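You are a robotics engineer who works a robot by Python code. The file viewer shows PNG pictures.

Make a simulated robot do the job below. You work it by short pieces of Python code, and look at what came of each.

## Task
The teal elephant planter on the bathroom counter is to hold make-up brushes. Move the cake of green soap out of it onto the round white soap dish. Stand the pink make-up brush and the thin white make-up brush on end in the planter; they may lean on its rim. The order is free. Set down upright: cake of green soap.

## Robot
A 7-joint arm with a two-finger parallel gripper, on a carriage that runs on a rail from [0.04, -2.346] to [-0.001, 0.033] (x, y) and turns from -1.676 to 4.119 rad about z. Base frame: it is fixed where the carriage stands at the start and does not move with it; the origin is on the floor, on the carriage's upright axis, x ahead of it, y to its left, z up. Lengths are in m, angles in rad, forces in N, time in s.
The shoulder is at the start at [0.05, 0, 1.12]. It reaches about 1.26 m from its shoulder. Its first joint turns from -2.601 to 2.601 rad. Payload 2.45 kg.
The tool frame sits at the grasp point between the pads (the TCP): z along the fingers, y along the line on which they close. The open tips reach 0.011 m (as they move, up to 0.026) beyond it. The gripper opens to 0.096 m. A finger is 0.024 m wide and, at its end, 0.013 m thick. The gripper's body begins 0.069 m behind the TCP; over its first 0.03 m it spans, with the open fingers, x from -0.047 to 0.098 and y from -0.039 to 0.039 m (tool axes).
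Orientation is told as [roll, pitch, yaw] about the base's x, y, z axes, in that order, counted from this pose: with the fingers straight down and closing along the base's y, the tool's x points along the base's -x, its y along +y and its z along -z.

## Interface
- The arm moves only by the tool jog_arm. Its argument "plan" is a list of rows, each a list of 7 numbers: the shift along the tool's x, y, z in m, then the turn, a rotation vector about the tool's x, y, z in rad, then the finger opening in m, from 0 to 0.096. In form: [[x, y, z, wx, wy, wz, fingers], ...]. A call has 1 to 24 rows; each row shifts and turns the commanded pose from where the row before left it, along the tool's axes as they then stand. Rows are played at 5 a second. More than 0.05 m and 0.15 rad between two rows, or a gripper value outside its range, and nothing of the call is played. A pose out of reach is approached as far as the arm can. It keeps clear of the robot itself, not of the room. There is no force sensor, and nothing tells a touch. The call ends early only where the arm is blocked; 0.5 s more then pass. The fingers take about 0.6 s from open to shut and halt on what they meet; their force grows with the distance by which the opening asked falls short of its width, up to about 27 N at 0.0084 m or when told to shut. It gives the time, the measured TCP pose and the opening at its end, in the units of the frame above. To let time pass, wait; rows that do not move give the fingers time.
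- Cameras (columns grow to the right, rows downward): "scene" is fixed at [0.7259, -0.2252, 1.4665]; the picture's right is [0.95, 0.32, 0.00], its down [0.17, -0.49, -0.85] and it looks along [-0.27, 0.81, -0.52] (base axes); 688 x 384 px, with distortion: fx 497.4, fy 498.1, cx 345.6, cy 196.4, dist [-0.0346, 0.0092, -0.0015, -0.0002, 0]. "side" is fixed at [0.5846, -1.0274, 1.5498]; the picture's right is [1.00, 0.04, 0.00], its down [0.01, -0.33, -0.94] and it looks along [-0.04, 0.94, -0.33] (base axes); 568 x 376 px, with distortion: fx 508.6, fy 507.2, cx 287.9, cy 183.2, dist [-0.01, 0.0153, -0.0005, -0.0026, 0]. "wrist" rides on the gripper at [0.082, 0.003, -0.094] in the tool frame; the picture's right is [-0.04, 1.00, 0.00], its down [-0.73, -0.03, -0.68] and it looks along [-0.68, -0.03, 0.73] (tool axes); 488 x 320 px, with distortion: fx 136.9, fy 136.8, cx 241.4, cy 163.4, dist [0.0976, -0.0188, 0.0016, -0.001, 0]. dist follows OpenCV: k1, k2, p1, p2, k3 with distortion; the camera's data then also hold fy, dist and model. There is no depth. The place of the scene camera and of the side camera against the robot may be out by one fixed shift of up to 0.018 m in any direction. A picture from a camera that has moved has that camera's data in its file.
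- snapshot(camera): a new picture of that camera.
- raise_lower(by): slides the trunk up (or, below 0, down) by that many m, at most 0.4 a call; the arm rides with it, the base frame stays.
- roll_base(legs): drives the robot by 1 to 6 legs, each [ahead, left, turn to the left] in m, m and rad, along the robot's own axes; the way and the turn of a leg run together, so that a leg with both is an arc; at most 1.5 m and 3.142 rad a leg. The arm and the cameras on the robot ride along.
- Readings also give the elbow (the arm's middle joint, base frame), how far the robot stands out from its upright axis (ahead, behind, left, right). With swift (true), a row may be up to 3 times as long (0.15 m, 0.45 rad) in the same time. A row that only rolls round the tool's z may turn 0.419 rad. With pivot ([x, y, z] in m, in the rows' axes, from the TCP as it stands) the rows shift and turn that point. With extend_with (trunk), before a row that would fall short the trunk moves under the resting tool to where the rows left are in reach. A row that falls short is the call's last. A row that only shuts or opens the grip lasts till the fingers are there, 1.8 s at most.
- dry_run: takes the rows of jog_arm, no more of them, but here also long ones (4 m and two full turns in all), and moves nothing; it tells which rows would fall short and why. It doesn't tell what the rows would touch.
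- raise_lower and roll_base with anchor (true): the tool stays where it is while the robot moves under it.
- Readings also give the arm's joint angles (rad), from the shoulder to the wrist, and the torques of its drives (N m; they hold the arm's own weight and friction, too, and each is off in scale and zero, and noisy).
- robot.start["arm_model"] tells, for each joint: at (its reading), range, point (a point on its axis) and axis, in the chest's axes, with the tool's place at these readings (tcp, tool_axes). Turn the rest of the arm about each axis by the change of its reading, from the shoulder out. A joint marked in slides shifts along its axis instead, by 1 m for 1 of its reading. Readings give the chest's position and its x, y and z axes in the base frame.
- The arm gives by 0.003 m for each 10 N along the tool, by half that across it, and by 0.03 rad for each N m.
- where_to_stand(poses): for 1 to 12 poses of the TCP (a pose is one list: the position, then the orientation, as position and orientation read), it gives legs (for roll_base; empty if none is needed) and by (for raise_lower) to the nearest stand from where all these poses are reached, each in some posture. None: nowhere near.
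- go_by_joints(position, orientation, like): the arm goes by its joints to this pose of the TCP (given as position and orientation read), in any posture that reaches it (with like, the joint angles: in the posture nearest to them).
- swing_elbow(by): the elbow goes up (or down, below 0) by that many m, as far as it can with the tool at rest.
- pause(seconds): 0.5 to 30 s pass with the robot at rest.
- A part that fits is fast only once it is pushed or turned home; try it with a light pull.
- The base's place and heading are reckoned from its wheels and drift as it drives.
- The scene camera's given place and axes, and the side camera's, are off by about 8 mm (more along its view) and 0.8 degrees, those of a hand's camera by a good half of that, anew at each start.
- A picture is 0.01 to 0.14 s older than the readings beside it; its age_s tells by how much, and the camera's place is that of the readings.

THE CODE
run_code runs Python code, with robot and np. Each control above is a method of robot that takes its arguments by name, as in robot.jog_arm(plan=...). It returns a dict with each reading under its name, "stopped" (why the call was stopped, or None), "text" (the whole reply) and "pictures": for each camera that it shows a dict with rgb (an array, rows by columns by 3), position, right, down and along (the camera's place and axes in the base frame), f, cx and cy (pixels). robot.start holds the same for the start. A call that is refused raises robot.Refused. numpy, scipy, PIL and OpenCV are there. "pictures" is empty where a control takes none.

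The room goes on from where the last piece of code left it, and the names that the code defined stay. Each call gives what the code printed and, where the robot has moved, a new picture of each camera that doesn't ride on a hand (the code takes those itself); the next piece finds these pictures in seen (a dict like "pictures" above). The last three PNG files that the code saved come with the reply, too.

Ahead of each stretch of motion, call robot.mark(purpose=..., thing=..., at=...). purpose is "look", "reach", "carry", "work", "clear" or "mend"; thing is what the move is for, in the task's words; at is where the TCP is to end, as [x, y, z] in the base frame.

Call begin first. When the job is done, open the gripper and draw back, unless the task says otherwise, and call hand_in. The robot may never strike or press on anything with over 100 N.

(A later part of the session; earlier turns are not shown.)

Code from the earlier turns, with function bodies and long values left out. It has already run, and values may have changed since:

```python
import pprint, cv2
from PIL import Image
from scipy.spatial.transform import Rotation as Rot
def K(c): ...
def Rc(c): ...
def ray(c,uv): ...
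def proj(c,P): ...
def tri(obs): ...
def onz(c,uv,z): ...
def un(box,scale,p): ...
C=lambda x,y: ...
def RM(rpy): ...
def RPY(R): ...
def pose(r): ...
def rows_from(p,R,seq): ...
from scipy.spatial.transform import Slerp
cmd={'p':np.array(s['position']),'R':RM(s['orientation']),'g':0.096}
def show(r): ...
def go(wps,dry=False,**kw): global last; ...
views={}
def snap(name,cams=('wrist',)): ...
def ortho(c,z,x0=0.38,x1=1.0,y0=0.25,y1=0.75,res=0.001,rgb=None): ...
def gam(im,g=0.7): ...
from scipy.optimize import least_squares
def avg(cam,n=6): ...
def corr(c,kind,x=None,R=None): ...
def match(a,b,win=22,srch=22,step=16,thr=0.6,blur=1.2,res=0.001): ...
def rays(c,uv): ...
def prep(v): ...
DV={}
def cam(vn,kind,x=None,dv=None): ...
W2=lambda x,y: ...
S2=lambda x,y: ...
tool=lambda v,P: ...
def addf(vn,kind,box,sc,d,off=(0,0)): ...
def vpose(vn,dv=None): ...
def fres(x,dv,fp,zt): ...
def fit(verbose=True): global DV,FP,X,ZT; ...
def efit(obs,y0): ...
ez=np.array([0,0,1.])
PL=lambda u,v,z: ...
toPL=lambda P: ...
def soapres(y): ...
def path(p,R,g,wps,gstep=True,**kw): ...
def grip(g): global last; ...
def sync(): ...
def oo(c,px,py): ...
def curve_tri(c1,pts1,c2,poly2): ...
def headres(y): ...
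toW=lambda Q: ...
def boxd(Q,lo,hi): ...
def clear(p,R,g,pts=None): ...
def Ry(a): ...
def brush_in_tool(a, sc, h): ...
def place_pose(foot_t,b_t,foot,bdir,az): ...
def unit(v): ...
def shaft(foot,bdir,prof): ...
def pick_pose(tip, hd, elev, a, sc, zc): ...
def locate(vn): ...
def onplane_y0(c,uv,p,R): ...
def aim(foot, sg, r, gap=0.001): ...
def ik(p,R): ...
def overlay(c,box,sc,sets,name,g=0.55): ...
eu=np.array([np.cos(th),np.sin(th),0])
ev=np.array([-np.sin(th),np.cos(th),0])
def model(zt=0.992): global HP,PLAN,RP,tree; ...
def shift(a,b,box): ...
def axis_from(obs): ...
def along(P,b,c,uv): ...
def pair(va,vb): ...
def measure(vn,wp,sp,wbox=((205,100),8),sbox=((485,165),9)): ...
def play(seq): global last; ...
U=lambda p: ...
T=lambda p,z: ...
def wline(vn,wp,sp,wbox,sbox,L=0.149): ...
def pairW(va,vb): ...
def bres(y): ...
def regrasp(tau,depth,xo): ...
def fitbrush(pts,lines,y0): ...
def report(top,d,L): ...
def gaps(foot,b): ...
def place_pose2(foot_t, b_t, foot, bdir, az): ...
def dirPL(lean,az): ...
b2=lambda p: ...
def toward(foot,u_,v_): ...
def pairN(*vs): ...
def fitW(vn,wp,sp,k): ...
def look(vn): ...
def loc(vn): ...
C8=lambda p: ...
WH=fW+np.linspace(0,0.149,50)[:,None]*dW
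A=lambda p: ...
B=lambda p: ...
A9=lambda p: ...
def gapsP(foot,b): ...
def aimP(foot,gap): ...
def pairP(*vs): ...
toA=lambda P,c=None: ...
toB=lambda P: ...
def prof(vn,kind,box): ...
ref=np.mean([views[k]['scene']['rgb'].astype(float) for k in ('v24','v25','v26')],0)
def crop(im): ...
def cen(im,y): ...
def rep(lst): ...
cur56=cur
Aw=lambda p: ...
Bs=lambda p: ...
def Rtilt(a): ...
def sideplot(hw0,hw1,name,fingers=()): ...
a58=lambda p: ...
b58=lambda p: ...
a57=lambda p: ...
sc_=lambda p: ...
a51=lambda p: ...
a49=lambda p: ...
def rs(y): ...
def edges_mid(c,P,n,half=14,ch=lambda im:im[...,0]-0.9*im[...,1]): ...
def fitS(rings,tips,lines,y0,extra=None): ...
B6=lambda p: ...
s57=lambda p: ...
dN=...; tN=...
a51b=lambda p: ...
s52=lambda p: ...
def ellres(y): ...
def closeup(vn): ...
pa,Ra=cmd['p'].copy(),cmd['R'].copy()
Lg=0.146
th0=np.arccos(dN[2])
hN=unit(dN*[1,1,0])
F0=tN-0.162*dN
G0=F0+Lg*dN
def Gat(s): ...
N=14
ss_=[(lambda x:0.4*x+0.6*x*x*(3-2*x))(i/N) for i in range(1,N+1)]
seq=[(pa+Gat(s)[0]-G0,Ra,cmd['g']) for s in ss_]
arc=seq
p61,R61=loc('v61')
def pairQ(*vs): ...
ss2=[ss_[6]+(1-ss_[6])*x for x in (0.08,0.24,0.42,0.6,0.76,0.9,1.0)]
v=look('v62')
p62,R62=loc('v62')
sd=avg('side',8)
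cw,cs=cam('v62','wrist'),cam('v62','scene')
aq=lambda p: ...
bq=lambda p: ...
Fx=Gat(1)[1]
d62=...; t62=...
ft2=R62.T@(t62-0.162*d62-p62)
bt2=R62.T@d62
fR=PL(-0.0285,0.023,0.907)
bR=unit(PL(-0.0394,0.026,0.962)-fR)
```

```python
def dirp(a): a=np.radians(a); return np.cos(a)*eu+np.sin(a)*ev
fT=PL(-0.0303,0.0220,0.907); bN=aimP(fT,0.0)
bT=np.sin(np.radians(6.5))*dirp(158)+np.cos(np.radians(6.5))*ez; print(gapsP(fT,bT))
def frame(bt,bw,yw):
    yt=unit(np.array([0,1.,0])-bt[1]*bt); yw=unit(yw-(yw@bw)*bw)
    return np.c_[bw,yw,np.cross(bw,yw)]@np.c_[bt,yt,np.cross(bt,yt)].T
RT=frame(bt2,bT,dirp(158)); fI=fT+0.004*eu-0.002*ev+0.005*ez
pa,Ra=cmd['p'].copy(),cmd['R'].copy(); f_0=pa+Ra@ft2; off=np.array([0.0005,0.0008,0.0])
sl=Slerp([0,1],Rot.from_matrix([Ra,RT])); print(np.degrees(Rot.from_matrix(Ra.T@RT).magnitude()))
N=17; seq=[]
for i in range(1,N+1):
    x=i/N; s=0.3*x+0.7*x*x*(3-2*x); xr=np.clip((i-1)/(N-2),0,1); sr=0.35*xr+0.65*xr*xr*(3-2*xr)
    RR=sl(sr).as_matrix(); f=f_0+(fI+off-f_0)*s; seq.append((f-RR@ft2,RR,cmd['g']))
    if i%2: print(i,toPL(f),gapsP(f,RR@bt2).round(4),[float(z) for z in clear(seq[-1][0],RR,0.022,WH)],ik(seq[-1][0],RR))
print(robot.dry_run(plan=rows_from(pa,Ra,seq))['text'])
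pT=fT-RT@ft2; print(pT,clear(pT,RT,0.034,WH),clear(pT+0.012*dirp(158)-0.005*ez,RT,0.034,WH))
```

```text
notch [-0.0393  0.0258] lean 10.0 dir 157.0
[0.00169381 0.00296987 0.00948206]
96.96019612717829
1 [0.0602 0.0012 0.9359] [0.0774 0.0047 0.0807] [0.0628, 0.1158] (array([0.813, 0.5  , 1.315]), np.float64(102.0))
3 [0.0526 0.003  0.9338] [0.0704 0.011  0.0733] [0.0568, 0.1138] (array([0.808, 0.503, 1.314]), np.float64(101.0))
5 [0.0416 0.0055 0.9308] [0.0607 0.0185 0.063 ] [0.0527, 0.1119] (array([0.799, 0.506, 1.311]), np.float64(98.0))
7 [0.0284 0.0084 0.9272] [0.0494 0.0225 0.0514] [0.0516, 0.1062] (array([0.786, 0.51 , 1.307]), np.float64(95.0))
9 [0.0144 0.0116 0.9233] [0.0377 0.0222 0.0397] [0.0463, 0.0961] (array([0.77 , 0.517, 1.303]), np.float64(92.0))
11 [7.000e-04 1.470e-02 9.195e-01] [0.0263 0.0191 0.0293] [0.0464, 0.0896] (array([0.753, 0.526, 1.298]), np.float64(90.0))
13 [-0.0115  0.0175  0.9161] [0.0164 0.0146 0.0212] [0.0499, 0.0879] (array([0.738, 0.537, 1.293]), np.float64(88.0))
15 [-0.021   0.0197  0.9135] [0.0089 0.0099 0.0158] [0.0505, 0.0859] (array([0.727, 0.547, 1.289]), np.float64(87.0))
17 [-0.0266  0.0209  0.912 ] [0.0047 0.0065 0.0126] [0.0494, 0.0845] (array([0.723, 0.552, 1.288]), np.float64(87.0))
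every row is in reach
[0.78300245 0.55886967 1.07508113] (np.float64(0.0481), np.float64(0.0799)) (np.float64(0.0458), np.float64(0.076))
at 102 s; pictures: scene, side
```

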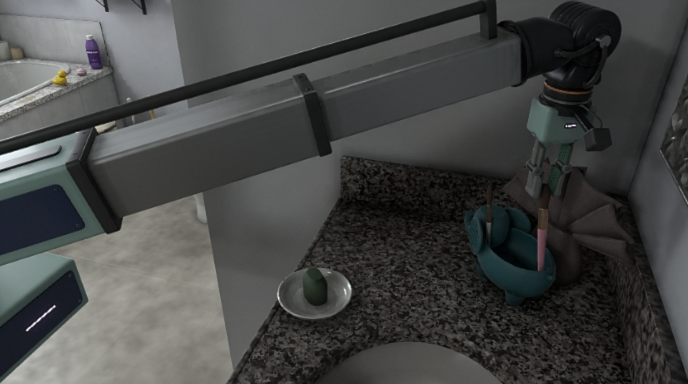

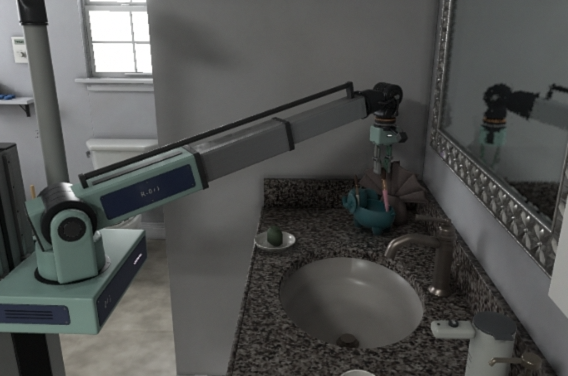

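```python
robot.mark(purpose='carry',thing='pink make-up brush',at=[float(x) for x in seq[-1][0]])
r=play(seq)
v=look('v63'); p63,R63=loc('v63'); print(p63,p63-cmd['p'])
f=p63+R63@ft2; b=R63@bt2; print('rigid',toPL(f),np.degrees(np.arccos(b[2])),toPL(f+b*(0.962-f[2])/b[2]),gapsP(f,b))
cur=avg('scene',12)['rgb'].astype(float); rep([ref,cur56,cur])
cw,cs=cam('v63','wrist'),cam('v63','scene')
print([((proj(cs,f+s*b)[0]-[492,185]+0.5)*13).round(0) for s in (0,0.089,0.1225)],[((proj(cs,fR+s*bR)[0]-[492,185]+0.5)*13).round(0) for s in (0,0.089,0.1225)])
print([((proj(cw,f+s*b)[0]-[210,60]+0.5)*10).round(0) for s in (0,0.089,0.1225,0.162)])
Image.fromarray(np.hstack([crop(ref),crop(cur56),crop(cur)])).save('b.png')
Image.fromarray(gam(np.hstack([cv2.resize(views[k]['wrist']['rgb'][60:170,210:270],None,fx=10,fy=10,interpolation=cv2.INTER_CUBIC) for k in ('v62','v63')]),0.45)).save('a.png')
Image.fromarray(gam(cv2.resize(v['wrist']['rgb'][10:190,160:320],None,fx=6,fy=6,interpolation=cv2.INTER_CUBIC),0.5)).save('c.png')
```

```text
{'stopped': None, 'time': 105.4, 'position': [0.7844, 0.5536, 1.079], 'orientation': [-0.095, -0.274, 0.393], 'finger_gap': 0.0222, 'joint angles': [-0.686, 1.761, 0.213, 0.213, -0.169, -1.527, 0.297], 'joint torques': [-0.87, 29.5, 10.02, 6.56, -0.27, 0.36, -0.26], 'chest position': [-0.0003, 0.0007, 1.1192]}
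err [-0.0003 -0.0018 -0.0011]
57 matches
located [-0.     -0.005  -0.0083  0.0014 -0.013   0.0129] 0.6402912856296865
[0.78460252 0.54892432 1.07082918] [-0.00013454 -0.00644701 -0.00925195]
rigid [-0.0204  0.018   0.9029] 6.81742446189046 [-0.0272  0.02    0.962 ] [0.00662753 0.01085678 0.01700463]
217 [513.36, 514.29, 515.72]
225 [512.67, 513.29, 513.96]
229 [512.28, 512.71, 513.43]
233 [511.79, 512.12, 512.65]
241 [510.85, 510.85, 510.93]
249 [510.28, 509.85, 509.54]
253 [509.81, 509.75, 509.23]
[29. 30. 32. 50. 71. 70. 68.] [32. 29. 26. 23. 20. 16. 10.  3.  1.  0.]
[23. 22. 22. 33. 61. 69. 69.] [24. 21. 18. 15. 12.  7.  3.  1.  1.  0.]
[26. 25. 23. 24. 45. 67. 68.] [26. 22. 20. 17. 14. 10.  4.  1.  0.  0.]
[array([ 243., 1033.]), array([332., 457.]), array([367., 226.])] [array([238., 966.]), array([299., 368.]), array([322., 131.])]
[array([271., 106.]), array([289., 491.]), array([298., 687.]), array([311., 976.])]
at 105 s; pictures: scene, side, b.png, a.png, c.png
```

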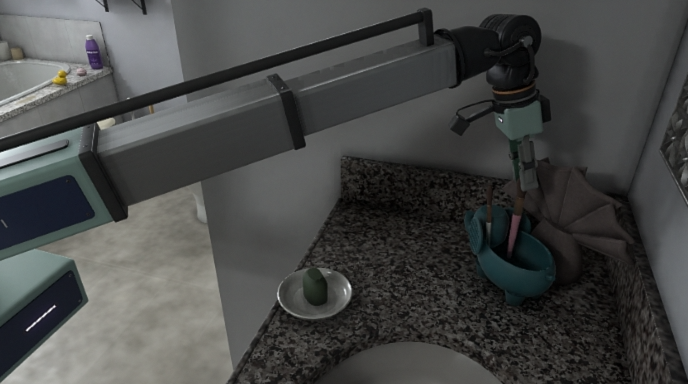

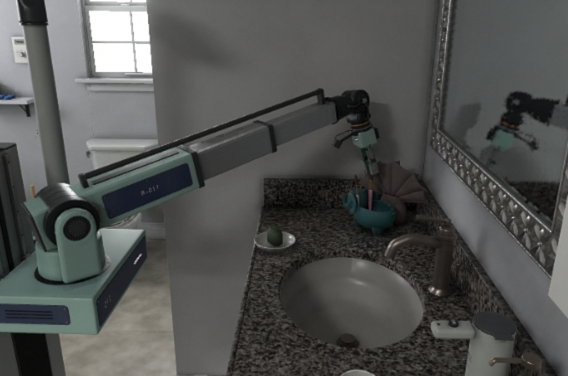

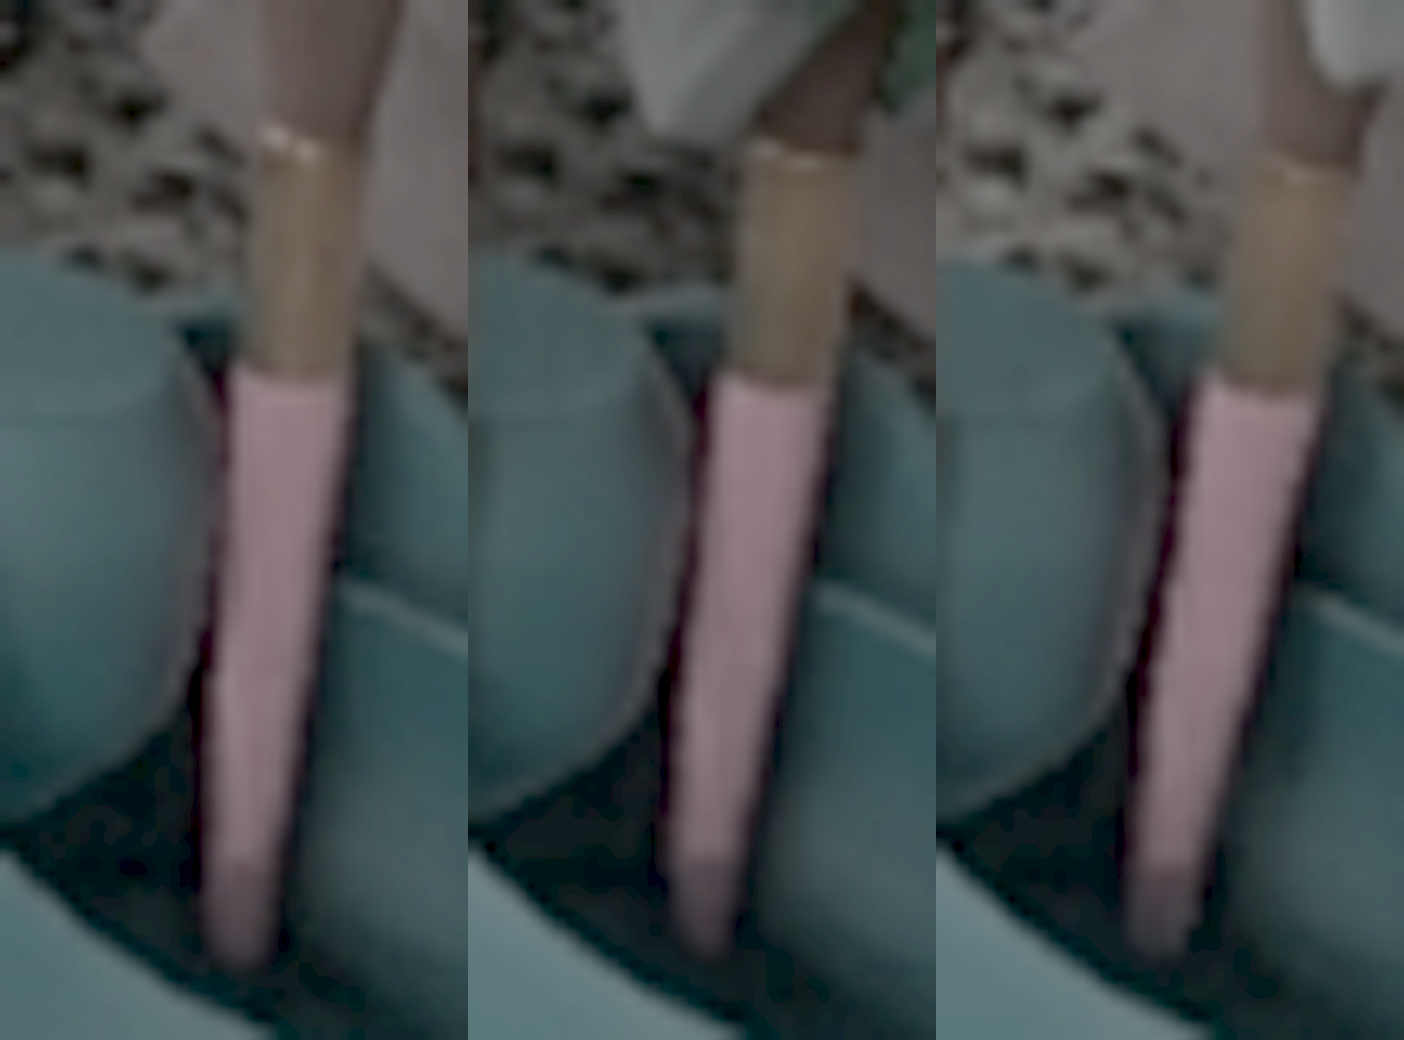

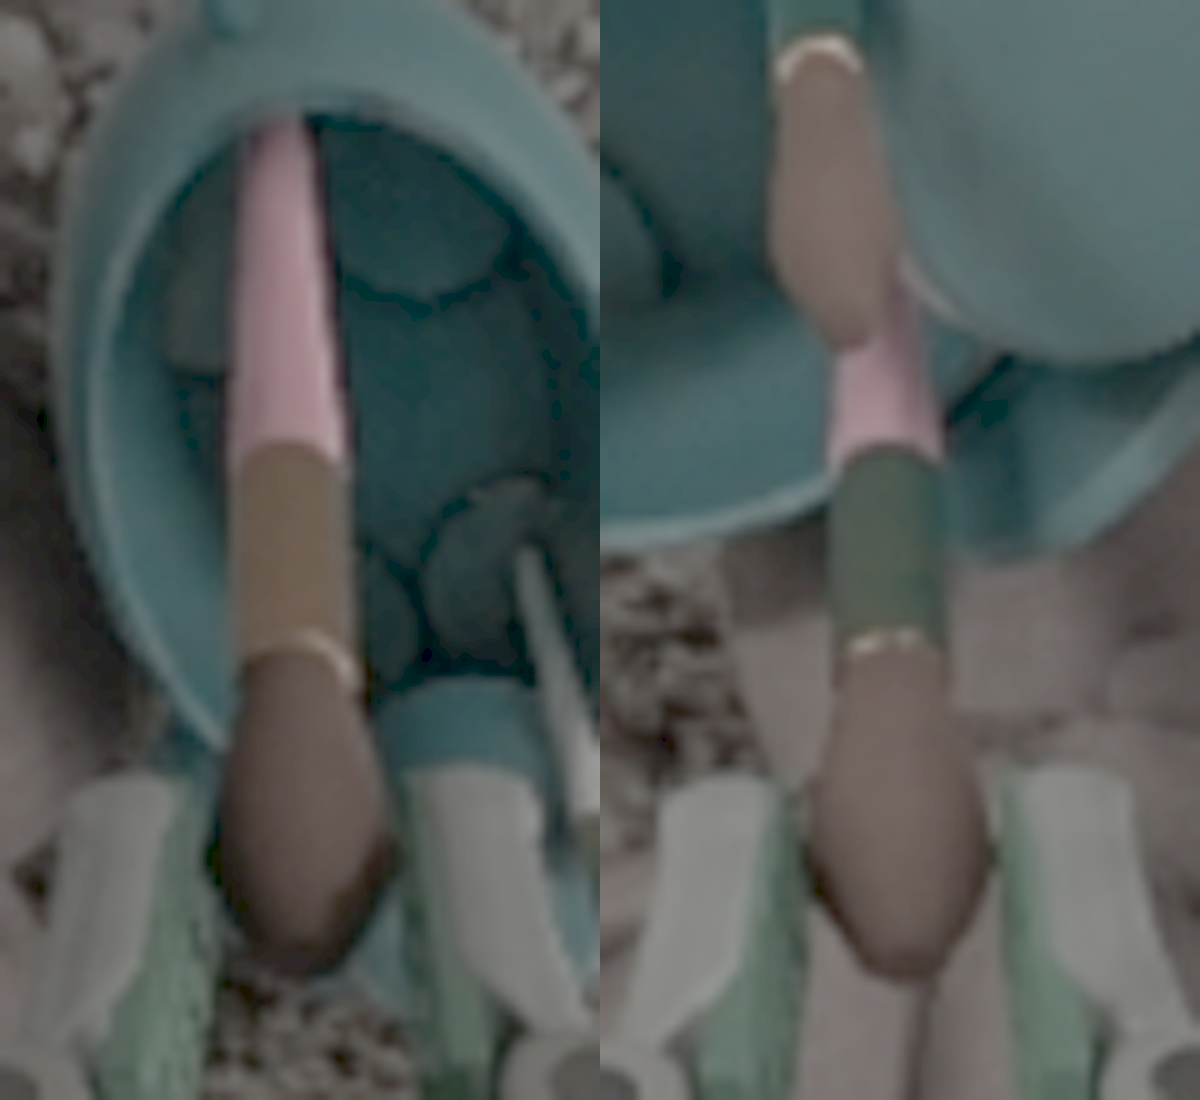

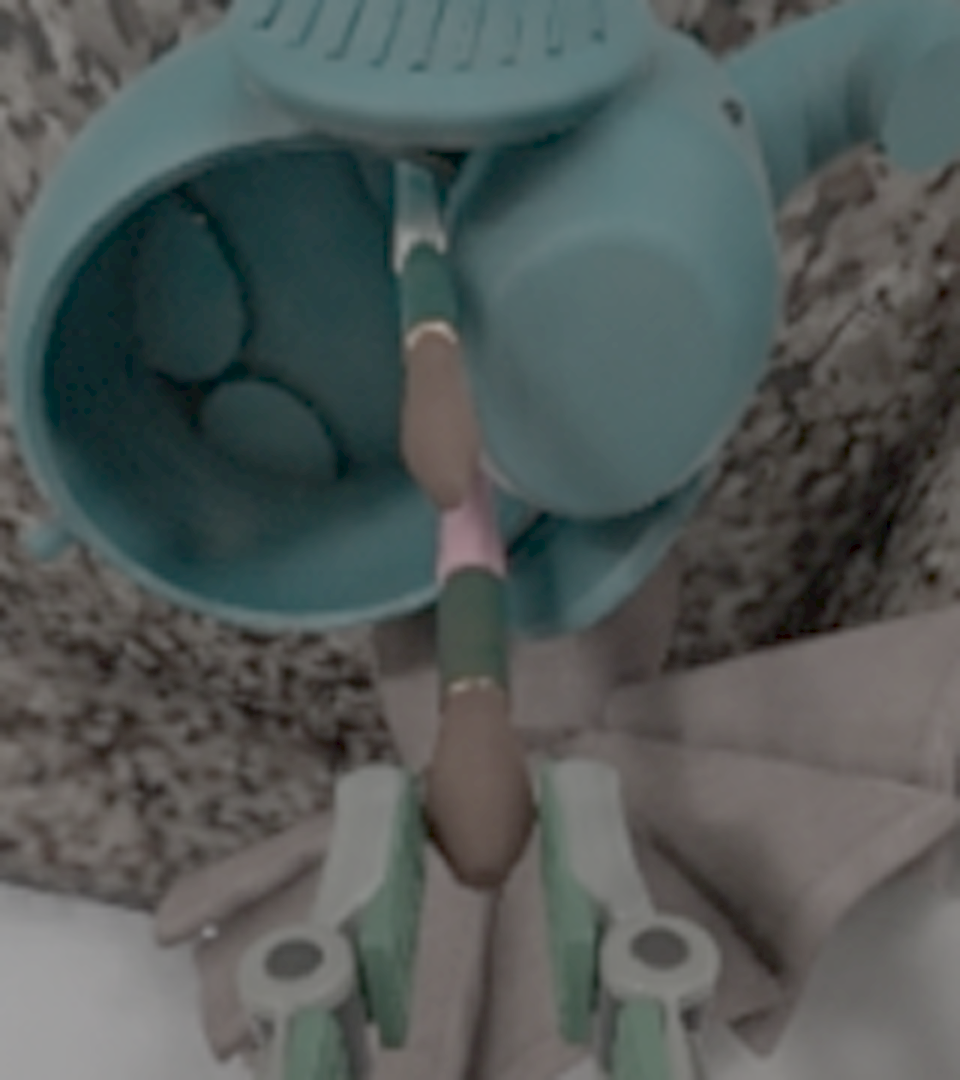

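```python
DV.pop('v63',None)
def locP(vn,pts,disc):
    def rs(d):
        c=cam(vn,'wrist',None,{vn:d}); out=[]
        for P,uv in pts: out+=list((proj(c,P)[0]-uv)/0.7)
        for uv in disc: out.append((np.linalg.norm((onz(c,uv,0.992)-PL(-0.0697,0.0001,0.992))[:2])-0.0192)/0.001)
        return np.r_[out,d[:3]/0.0012,d[3:]/0.003]
    o=least_squares(rs,np.zeros(6),x_scale=0.01); DV[vn]=o.x; print('loc',o.x.round(4),o.fun.round(1)); return vpose(vn)
uc=lambda p:un((160,10),6,p)
p63,R63=locP('v63',[(PL(-0.048,-0.0258,0.9878),uc((422,252))),(PL(-0.0535,-0.0268,1.0191),uc((430,338)))],[uc(p) for p in [(600,233),(520,275),(490,360),(690,280),(715,370)]])
f=p63+R63@ft2; b=R63@bt2; print('rigid',toPL(f),np.degrees(np.arccos(b[2])),np.degrees(np.arctan2(b@ev,b@eu)),toPL(f+b*(0.962-f[2])/b[2]),gapsP(f,b))
cw,cs=cam('v63','wrist'),cam('v63','scene')
print([((proj(cs,f+s*b)[0]-[492,185]+0.5)*13).round(0) for s in (0,0.089,0.1225)],'seen',[(218,960),(327,396),(362,178)])
aq=lambda p:(cw,un((210,60),10,p)); bq=lambda p:(cs,un((492,185),13,p))
t63,d63=fitS([(0.073,0.0075,aq((288,443))),(0.0395,0.0075,aq((292,641))),(0.073,0.0075,bq((325,396))),(0.0395,0.0075,bq((360,178))),(0.162,0.002,bq((219,958)))],[aq((308,980))],[aq((281,380)),aq((300,860)),bq((232,850)),bq((278,600))],np.r_[f+0.162*b,0.12,2.0])
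print(np.degrees(np.arctan2(d63@ev,d63@eu)),'in hand',(R63.T@(t63-0.162*d63-p63)).round(4),(R63.T@d63).round(3))
print('ref'); 
for nm,pp in (('foot',(241,966)),): print(toPL(onz(cs,un((492,185),13,pp),0.907)))
```

```text
loc [ 0.0008  0.0005  0.0003  0.0003 -0.0004  0.    ] [ 0.2  0.4 -0.1 -0.1  0.9  1.5  0.3 -0.5 -0.6  0.6  0.4  0.2  0.1 -0.1
  0. ]
rigid [-0.0253  0.0204  0.9114] 6.5928502780717135 157.07123771196734 [-0.0307  0.0227  0.962 ] [0.00536577 0.00728063 0.01329952]
[array([245., 960.]), array([343., 380.]), array([382., 149.])] seen [(218, 960), (327, 396), (362, 178)]
[-0.4 -3.5  0.2 -1.4  0.2  0.3  2.2 -2.4 -0.7 -0.2 -0.5  3.1  1.1 -0.
 -1.1 -1.7]
sd [0.0006 0.0004 0.0004 0.0057 0.0524]
top [-0.042   0.0273  1.0733] foot [-0.0276  0.0173  0.9123] wide [-0.0406  0.0263  1.0574] lean 6.2 [0.0032 0.0086 0.0146]
145.27352209600977 in hand [ 0.0483 -0.002   0.161 ] [-0.295  0.013 -0.955]
ref
[-0.0283  0.0233  0.907 ]
at 105 s; pictures: none, as the robot has not moved
```

```python
pa,Ra=cmd['p'].copy(),cmd['R'].copy()
dh=-0.0030*eu+0.0046*ev
seq=[(pa+dh*s+np.array([0,0,-0.0044*z]),Ra,cmd['g']) for s,z in ((0.15,0.08),(0.45,0.22),(0.75,0.4),(0.93,0.58),(1,0.76),(1,0.9),(1,1))]
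robot.mark(purpose='carry',thing='pink make-up brush',at=[float(x) for x in seq[-1][0]])
r=play(seq)
v=look('v64'); cur63=cur; cur=avg('scene',12)['rgb'].astype(float); rep([ref,cur63,cur])
Image.fromarray(np.hstack([crop(ref),crop(cur63),crop(cur)])).save('b.png')
def pairR(*vs): Image.fromarray(gam(np.hstack([cv2.resize(views[k]['wrist']['rgb'][40:170,205:280],None,fx=8,fy=8,interpolation=cv2.INTER_CUBIC) for k in vs]),0.5)).save('a.png')
pairR('v63','v64')
```

```text
{'stopped': None, 'time': 106.9, 'position': [0.7851, 0.5602, 1.0766], 'orientation': [-0.097, -0.274, 0.393], 'finger_gap': 0.0222, 'joint angles': [-0.691, 1.756, 0.215, 0.215, -0.171, -1.524, 0.3], 'joint torques': [-1.26, 27.71, 9.68, 6.17, -0.18, 0.47, -0.2], 'chest position': [-0.0004, 0.0006, 1.1192]}
err [-0.001  -0.0005  0.0009]
217 [513.36, 515.72, 516.07]
225 [512.67, 513.96, 514.34]
229 [512.28, 513.43, 513.69]
233 [511.79, 512.65, 512.72]
241 [510.85, 510.93, 511.1]
249 [510.28, 509.54, 509.93]
253 [509.81, 509.23, 509.52]
[29. 30. 32. 50. 71. 70. 68.] [32. 29. 26. 23. 20. 16. 10.  3.  1.  0.]
[26. 25. 23. 24. 45. 67. 68.] [26. 22. 20. 17. 14. 10.  4.  1.  0.  0.]
[24. 23. 23. 23. 37. 66. 69.] [21. 20. 18. 18. 14. 10.  4.  1.  1.  0.]
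at 107 s; pictures: scene, side, b.png, a.png
```

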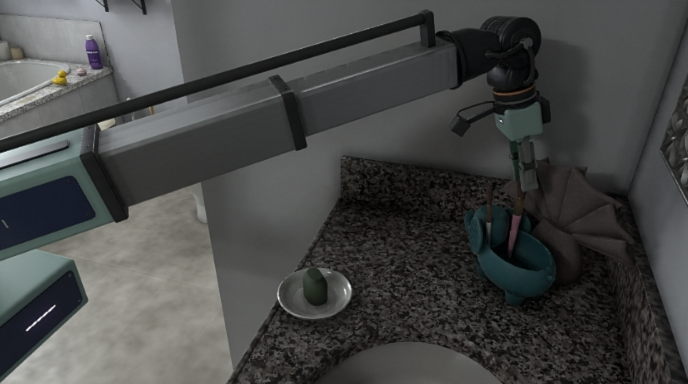

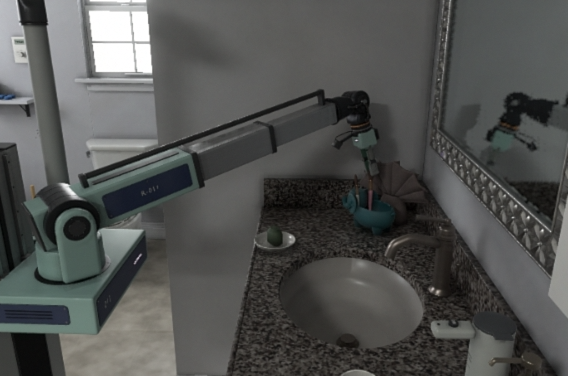

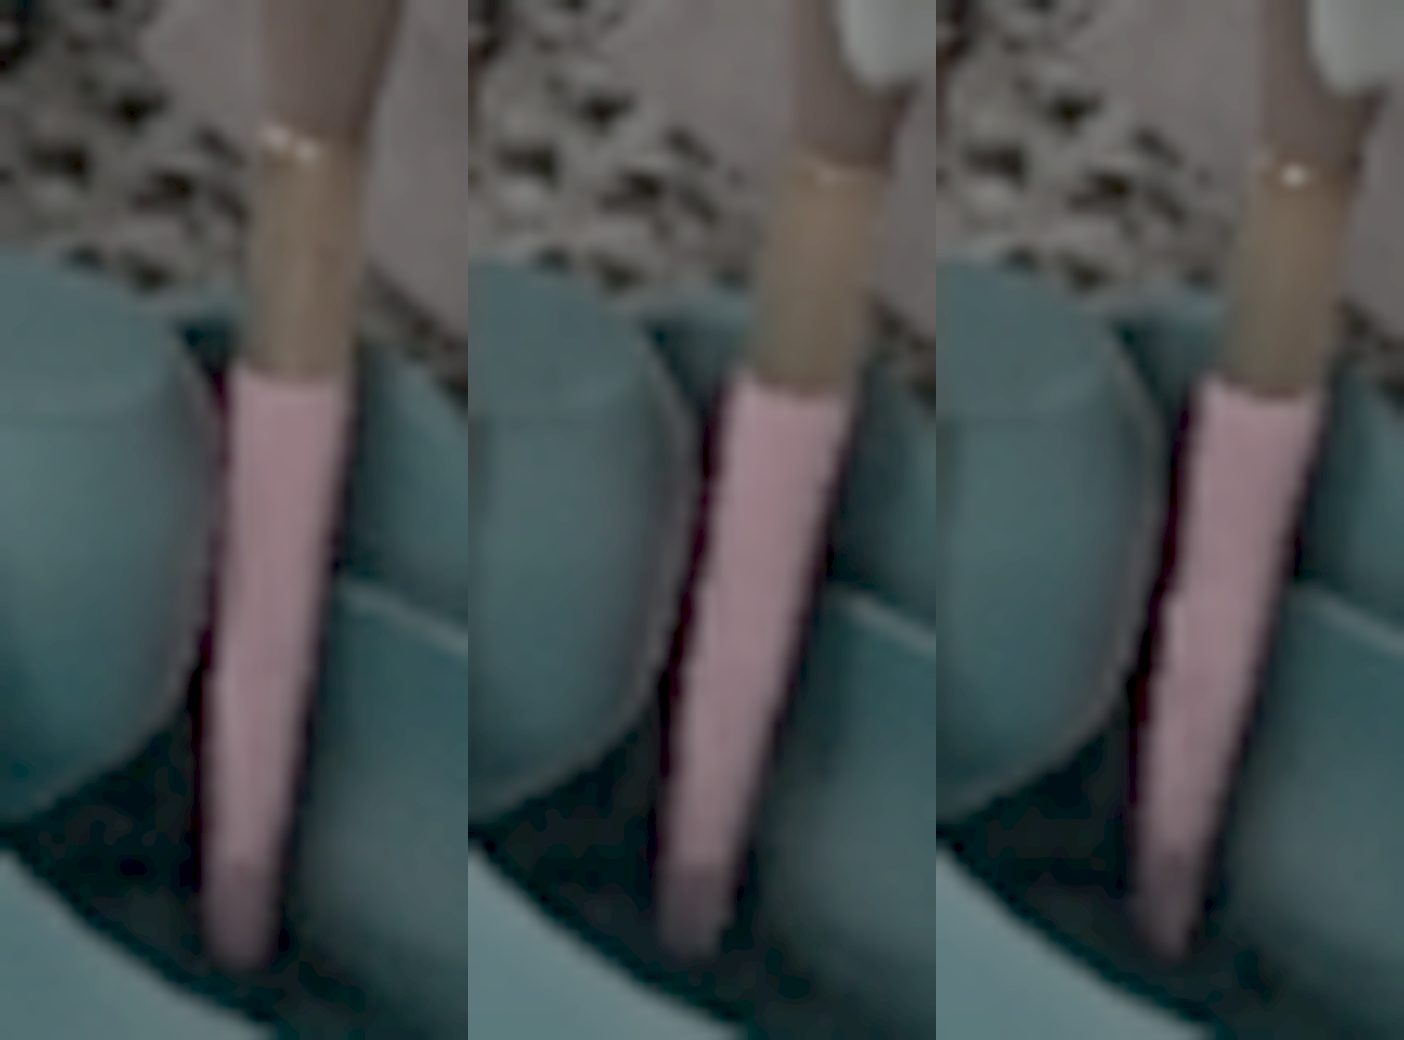

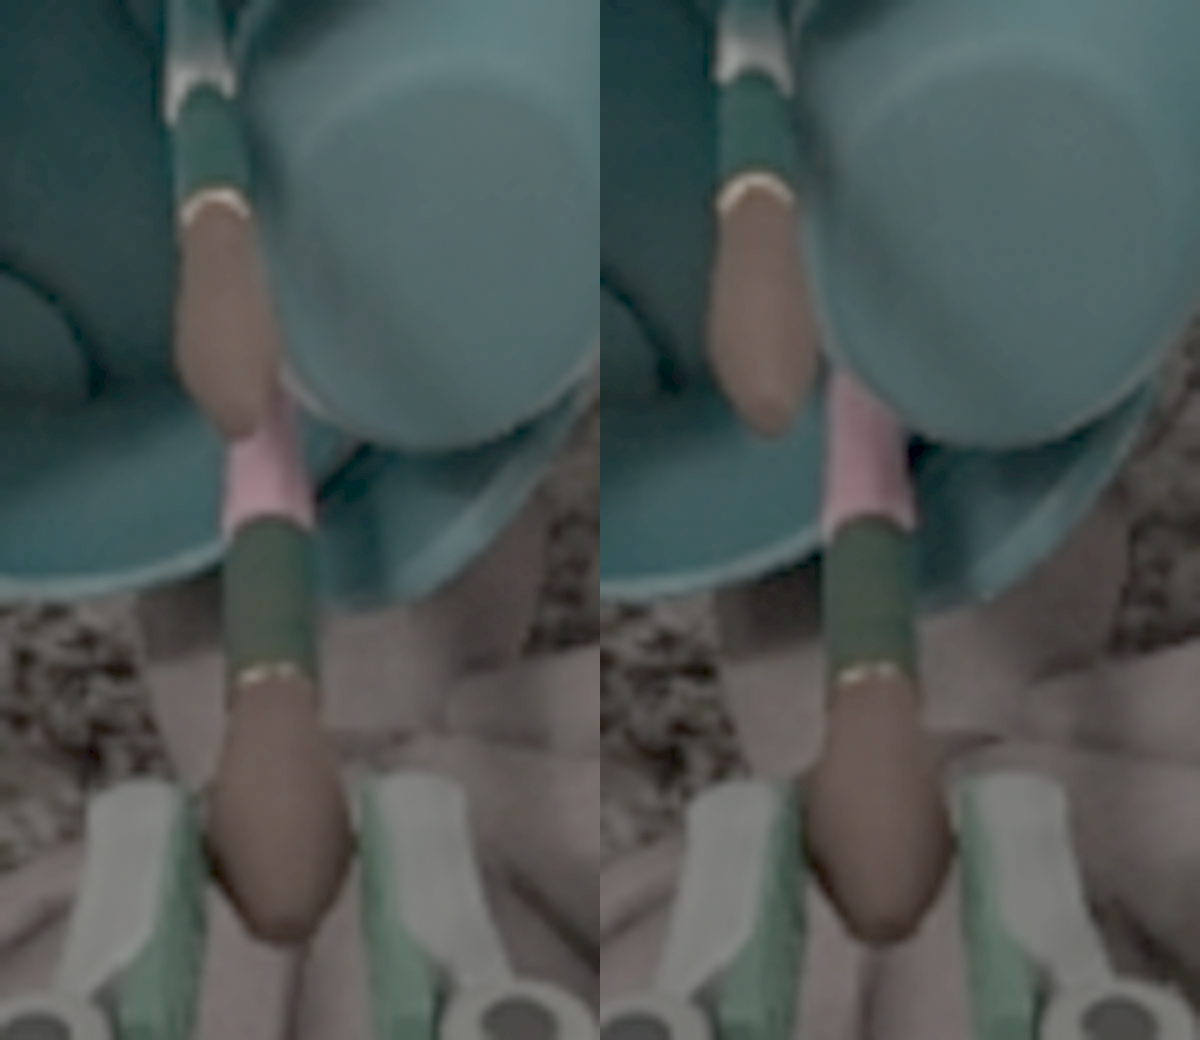

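```python
ur=lambda p:un((205,40),8,p)
def state(vn,wh,disc,pk,scn):
    p,R=locP(vn,[(PL(-0.048,-0.0258,0.9878),ur(wh[0])),(PL(-0.0535,-0.0268,1.0191),ur(wh[1]))],[ur(x) for x in disc])
    cw,cs=cam(vn,'wrist'),cam(vn,'scene'); aq=lambda q:(cw,ur(q)); im=scn
    rows=[(cs,np.array([cen(im,y),y])) for y in (219,223,227,231,235,239,243,247,251)]
    x=int(round(cen(im,217))); col=im[210:220,x-1:x+2,2].mean(1); h=(col[:3].mean()+col[-2:].mean())/2; j=np.argmax(col>h); yb=210+j-1+(h-col[j-1])/(col[j]-col[j-1])
    t,d=fitS([(0.073,0.0075,aq(pk[0])),(0.0395,0.0075,aq(pk[1])),(0.073,0.0075,(cs,np.array([cen(im,218)+0.5,yb])))],[aq(pk[2])],rows+[aq(q) for q in pk[3:]],np.r_[t63,0.12,2.0])
    f=t-0.162*d; print('dir',np.degrees(np.arctan2(d@ev,d@eu)).round(0),'at rim',toPL(f+d*(0.962-f[2])/d[2]),'wide in tool',(R.T@(f+0.146*d-p)).round(4),'yb',round(yb,2),'foot px',proj(cs,f)[0].round(1)); return f,d
f63,d63=state('v63',[(204,94),(215,208)],[(440,72),(330,125),(292,240),(560,135)],[(270,514),(273,672),(285,944),(266,450),(280,840)],cur63)
f64,d64=state('v64',[(153,80),(155,191)],[(385,50),(275,100),(238,215),(520,100)],[(270,514),(273,672),(285,944),(266,450),(280,840)],cur)
cs=cam('v64','scene'); print('ref px',proj(cs,fR)[0],[ (round(cen(ref,y),2)) for y in (219,235,251)],[proj(cs,fR+s*bR)[0].round(2) for s in (0.013,0.047,0.08)])
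yy=cmd['R'][:,1]; print('pad normal',np.degrees(np.arctan2(yy@ev,yy@eu)))
```

```text
loc [ 0.001   0.0005  0.0004  0.0003 -0.0005  0.0001] [ 0.2  0.4 -0.2 -0.   0.6  1.8  0.7 -0.9  0.8  0.4  0.3  0.1 -0.2  0. ]
[-0.2 -3.6  0.5 -0.7  0.9 -1.1 -0.3  3.8 -0.6 -0.9 -0.3 -0.3 -0.2 -0.6
 -0.2 -0.1  0.5  0.6 -0.1]
sd [0.0008 0.0004 0.0006 0.0064 0.0675]
top [-0.0421  0.0269  1.0744] foot [-0.028   0.0166  0.9134] wide [-0.0408  0.0258  1.0585] lean 6.2 [0.0028 0.0091 0.0151]
dir 144.0 at rim [-0.0323  0.0197  0.962 ] wide in tool [0.0056 0.     0.0203] yb 215.04 foot px [507.9 257.1]
loc [ 0.0009  0.      0.0004 -0.0001 -0.0002  0.0002] [ 0.   0.  -0.2  0.3  1.1  2.9  1.8  0.6  0.7  0.   0.4 -0.  -0.1  0.1]
[-0.2 -3.5  0.5 -0.7  0.8 -1.4 -0.3  3.5 -0.6 -0.8 -0.3 -0.8 -0.3 -0.4
 -0.6 -0.   1.   0.6 -0.1]
sd [0.0008 0.0004 0.0006 0.0066 0.0655]
top [-0.0459  0.0322  1.0705] foot [-0.0319  0.0211  0.9095] wide [-0.0445  0.0311  1.0546] lean 6.3 [0.0019 0.0026 0.0086]
dir 142.0 at rim [-0.0364  0.0247  0.962 ] wide in tool [0.005  0.     0.0214] yb 215.26 foot px [508. 257.]
ref px [509.84527015 258.83260577] [np.float64(513.25), np.float64(511.5), np.float64(510.03)] [array([510.51, 252.31]), array([512.27, 234.94]), array([514.01, 217.61])]
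pad normal 157.99999999999997
at 107 s; pictures: none, as the robot has not moved
```

```python
pa,Ra=cmd['p'].copy(),cmd['R'].copy()
dh=0.0017*dirp(248)
seq=[(pa+dh*s,Ra,cmd['g']) for s in (0.4,0.8,1.0,1.0)]+[(pa+dh,Ra,0.0256)]
robot.mark(purpose='clear',thing='pink make-up brush',at=[float(x) for x in seq[-1][0]])
r=play(seq)
v=look('v65'); cur64=cur; cur=avg('scene',12)['rgb'].astype(float); rep([ref,cur64,cur])
Image.fromarray(np.hstack([crop(ref),crop(cur64),crop(cur)])).save('b.png')
pairR('v64','v65')
```

```text
{'stopped': None, 'time': 108.4, 'position': [0.7848, 0.5592, 1.0746], 'orientation': [-0.095, -0.274, 0.393], 'finger_gap': 0.0251, 'joint angles': [-0.691, 1.754, 0.213, 0.213, -0.171, -1.522, 0.302], 'joint torques': [-0.18, 29.03, 9.72, 6.04, -0.13, 0.45, -0.35], 'chest position': [-0.0003, 0.0007, 1.1192]}
err [ 0.0003 -0.0009 -0.0011]
217 [513.36, 516.07, 514.92]
225 [512.67, 514.34, 513.54]
229 [512.28, 513.69, 512.69]
233 [511.79, 512.72, 511.69]
241 [510.85, 511.1, 510.26]
249 [510.28, 509.93, 509.16]
253 [509.81, 509.52, nan]
[29. 30. 32. 50. 71. 70. 68.] [32. 29. 26. 23. 20. 16. 10.  3.  1.  0.]
[24. 23. 23. 23. 37. 66. 69.] [21. 20. 18. 18. 14. 10.  4.  1.  1.  0.]
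Traceback (most recent call last):
  File "code136", line 6, in <module>
    v=look('v65'); cur64=cur; cur=avg('scene',12)['rgb'].astype(float); rep([ref,cur64,cur])
                                                                        ~~~^^^^^^^^^^^^^^^^^
  File "code116", line 10, in rep
    x=int(round(cen(im,217))); x2=int(round(cen(im,253)-0.7)); print(im[211:218,x-1:x+2,2].mean(1).round(0),im[252:262,x2-1:x2+2,0].mean(1).round(0))
                                      ~~~~~^^^^^^^^^^^^^^^^^
ValueError: cannot convert float NaN to integer
at 108 s; pictures: scene, side
```

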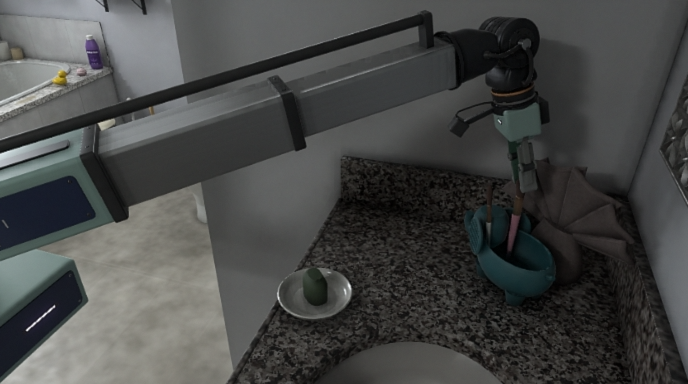

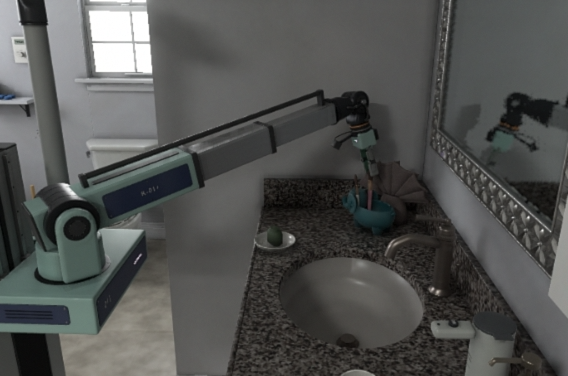

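```python
Image.fromarray(np.hstack([crop(ref),crop(cur64),crop(cur)])).save('b.png')
pairR('v64','v65')
print(cur[211:218,514:517,2].mean(1).round(0),cur[250:262,507:510,0].mean(1).round(0))
```

```text
[26. 26. 25. 26. 48. 67. 67.] [37. 25. 16. 12.  9.  7.  4.  3.  2.  1.  0.  1.]
at 108 s; pictures: b.png, a.png
```

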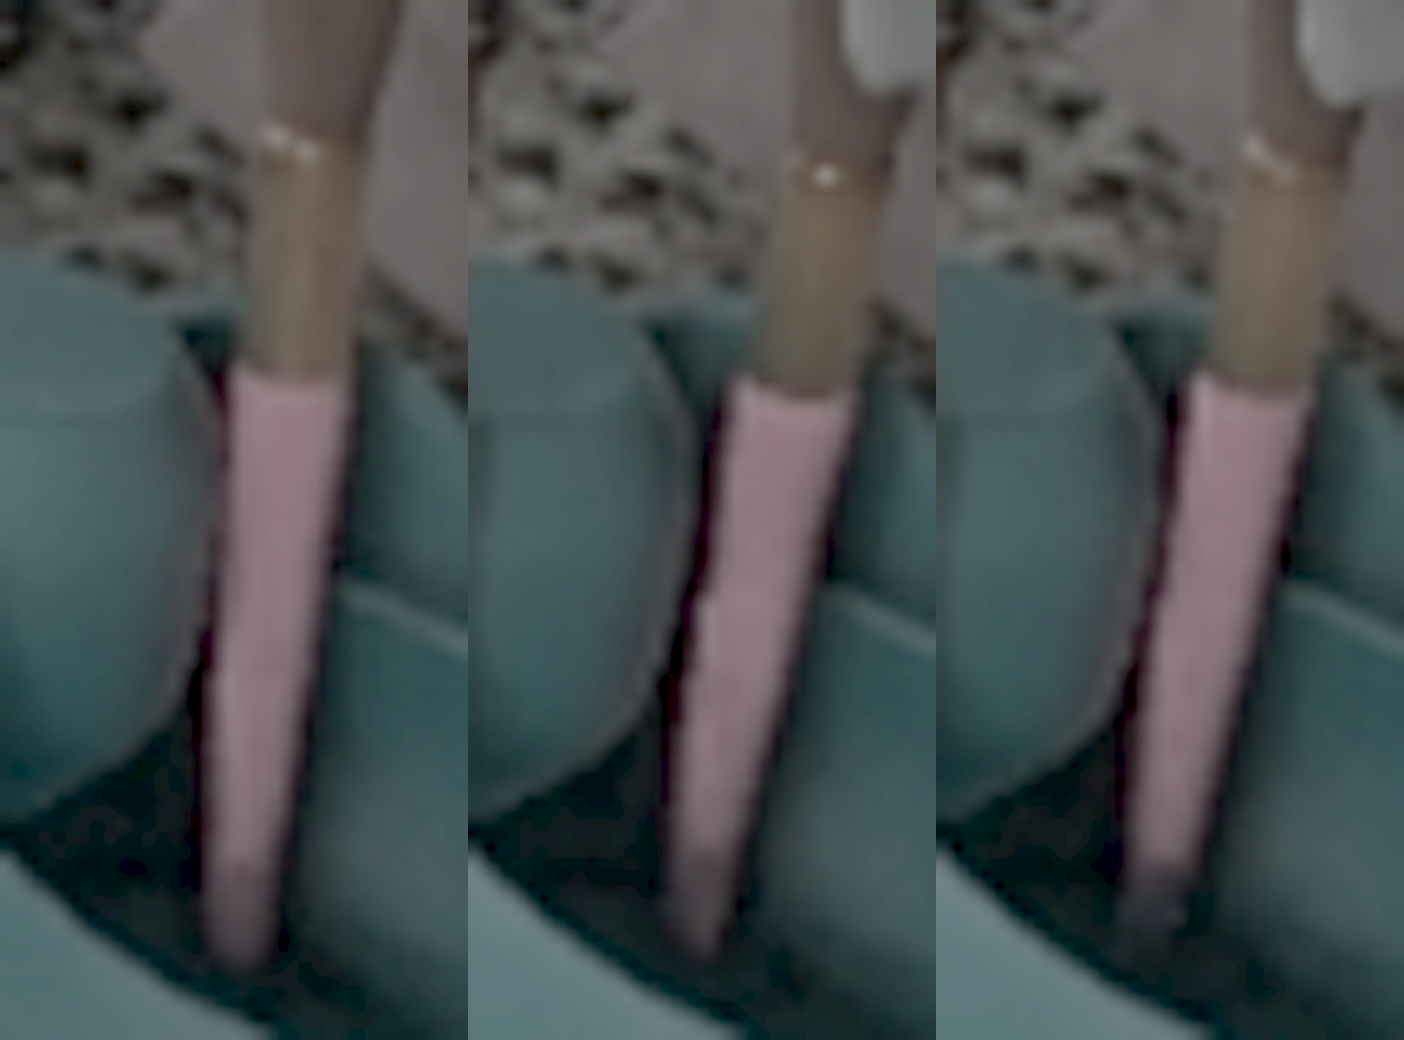

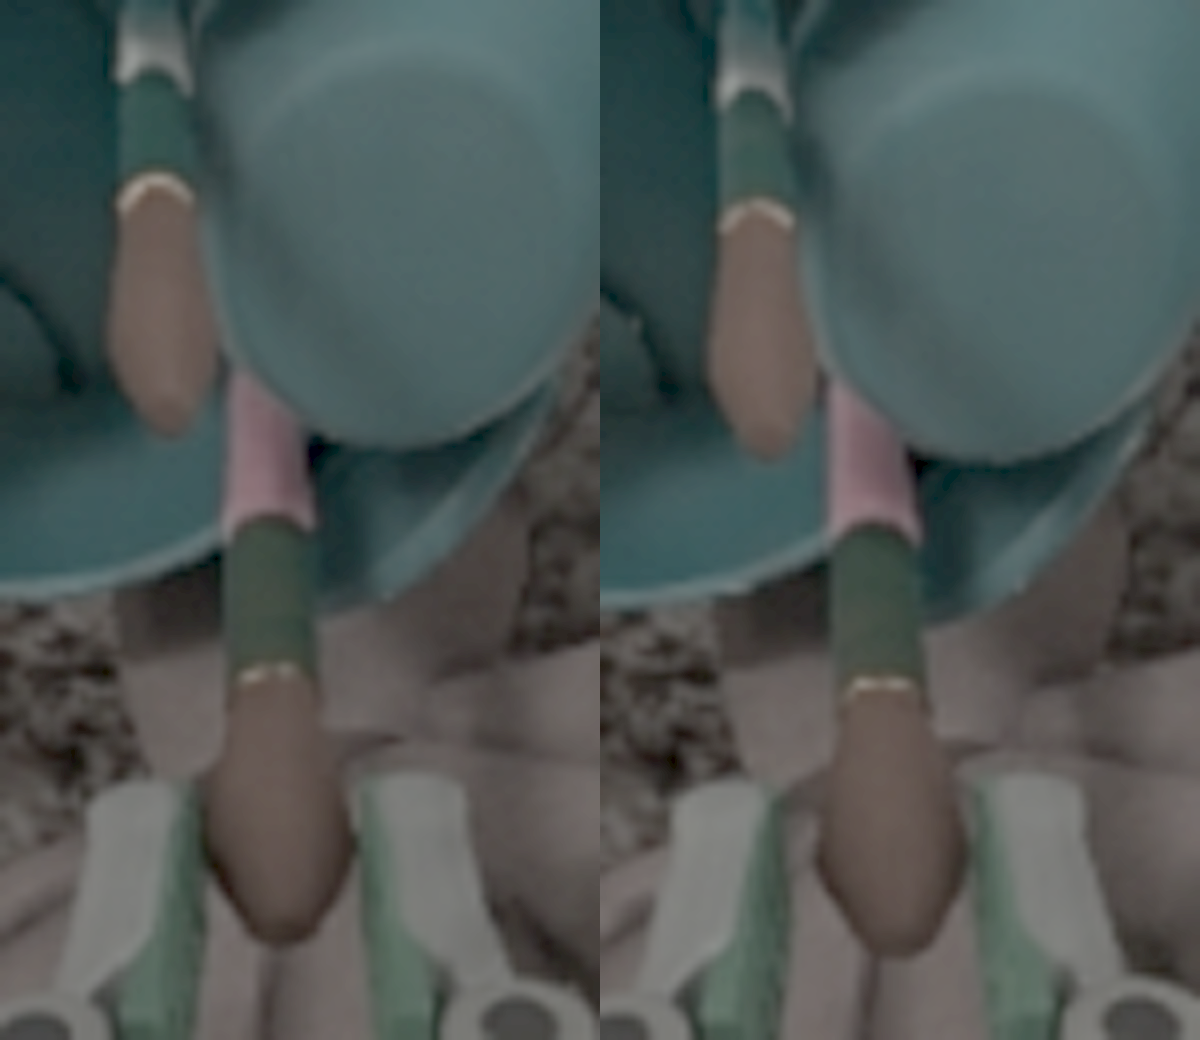

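```python
def rep(lst):
    for y in (217,225,229,233,241,249): print(y,[float(round(cen(im,y),2)) for im in lst])
    for im in lst:
        x=int(round(cen(im,217))); x2=int(round(cen(im,249)-1.3)); print(im[211:218,x-1:x+2,2].mean(1).round(0),im[252:262,x2-1:x2+2,0].mean(1).round(0))
pa,Ra=cmd['p'].copy(),cmd['R'].copy()
dh=0.0062*dirp(138)-0.0010*ez
seq=[(pa+dh*i/11,Ra,0.0256) for i in range(1,12)]
robot.mark(purpose='clear',thing='pink make-up brush',at=[float(x) for x in seq[-1][0]])
r=play(seq)
v=look('v66'); cur65=cur; cur=avg('scene',12)['rgb'].astype(float)
Image.fromarray(np.hstack([crop(ref),crop(cur65),crop(cur)])).save('b.png')
pairR('v65','v66'); rep([ref,cur65,cur])
```

```text
{'stopped': None, 'time': 110.8, 'position': [0.7848, 0.5649, 1.0741], 'orientation': [-0.095, -0.274, 0.393], 'finger_gap': 0.0251, 'joint angles': [-0.695, 1.754, 0.216, 0.216, -0.171, -1.522, 0.305], 'joint torques': [-1.48, 30.03, 9.79, 6.09, -0.21, 0.41, -0.38], 'chest position': [-0.0003, 0.0007, 1.1192]}
err [ 0.0004 -0.0014 -0.0006]
217 [513.36, 514.92, 514.67]
225 [512.67, 513.54, 513.4]
229 [512.28, 512.69, 512.55]
233 [511.79, 511.69, 511.64]
241 [510.85, 510.26, 510.24]
249 [510.28, 509.16, 508.96]
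[29. 30. 32. 50. 71. 70. 68.] [32. 29. 26. 23. 20. 16. 10.  3.  1.  0.]
[26. 26. 25. 26. 48. 67. 67.] [16. 12.  9.  7.  4.  3.  2.  1.  0.  1.]
[27. 28. 28. 41. 63. 68. 67.] [22. 17. 14. 10.  7.  4.  2.  1.  1.  1.]
at 111 s; pictures: scene, side, b.png, a.png
```

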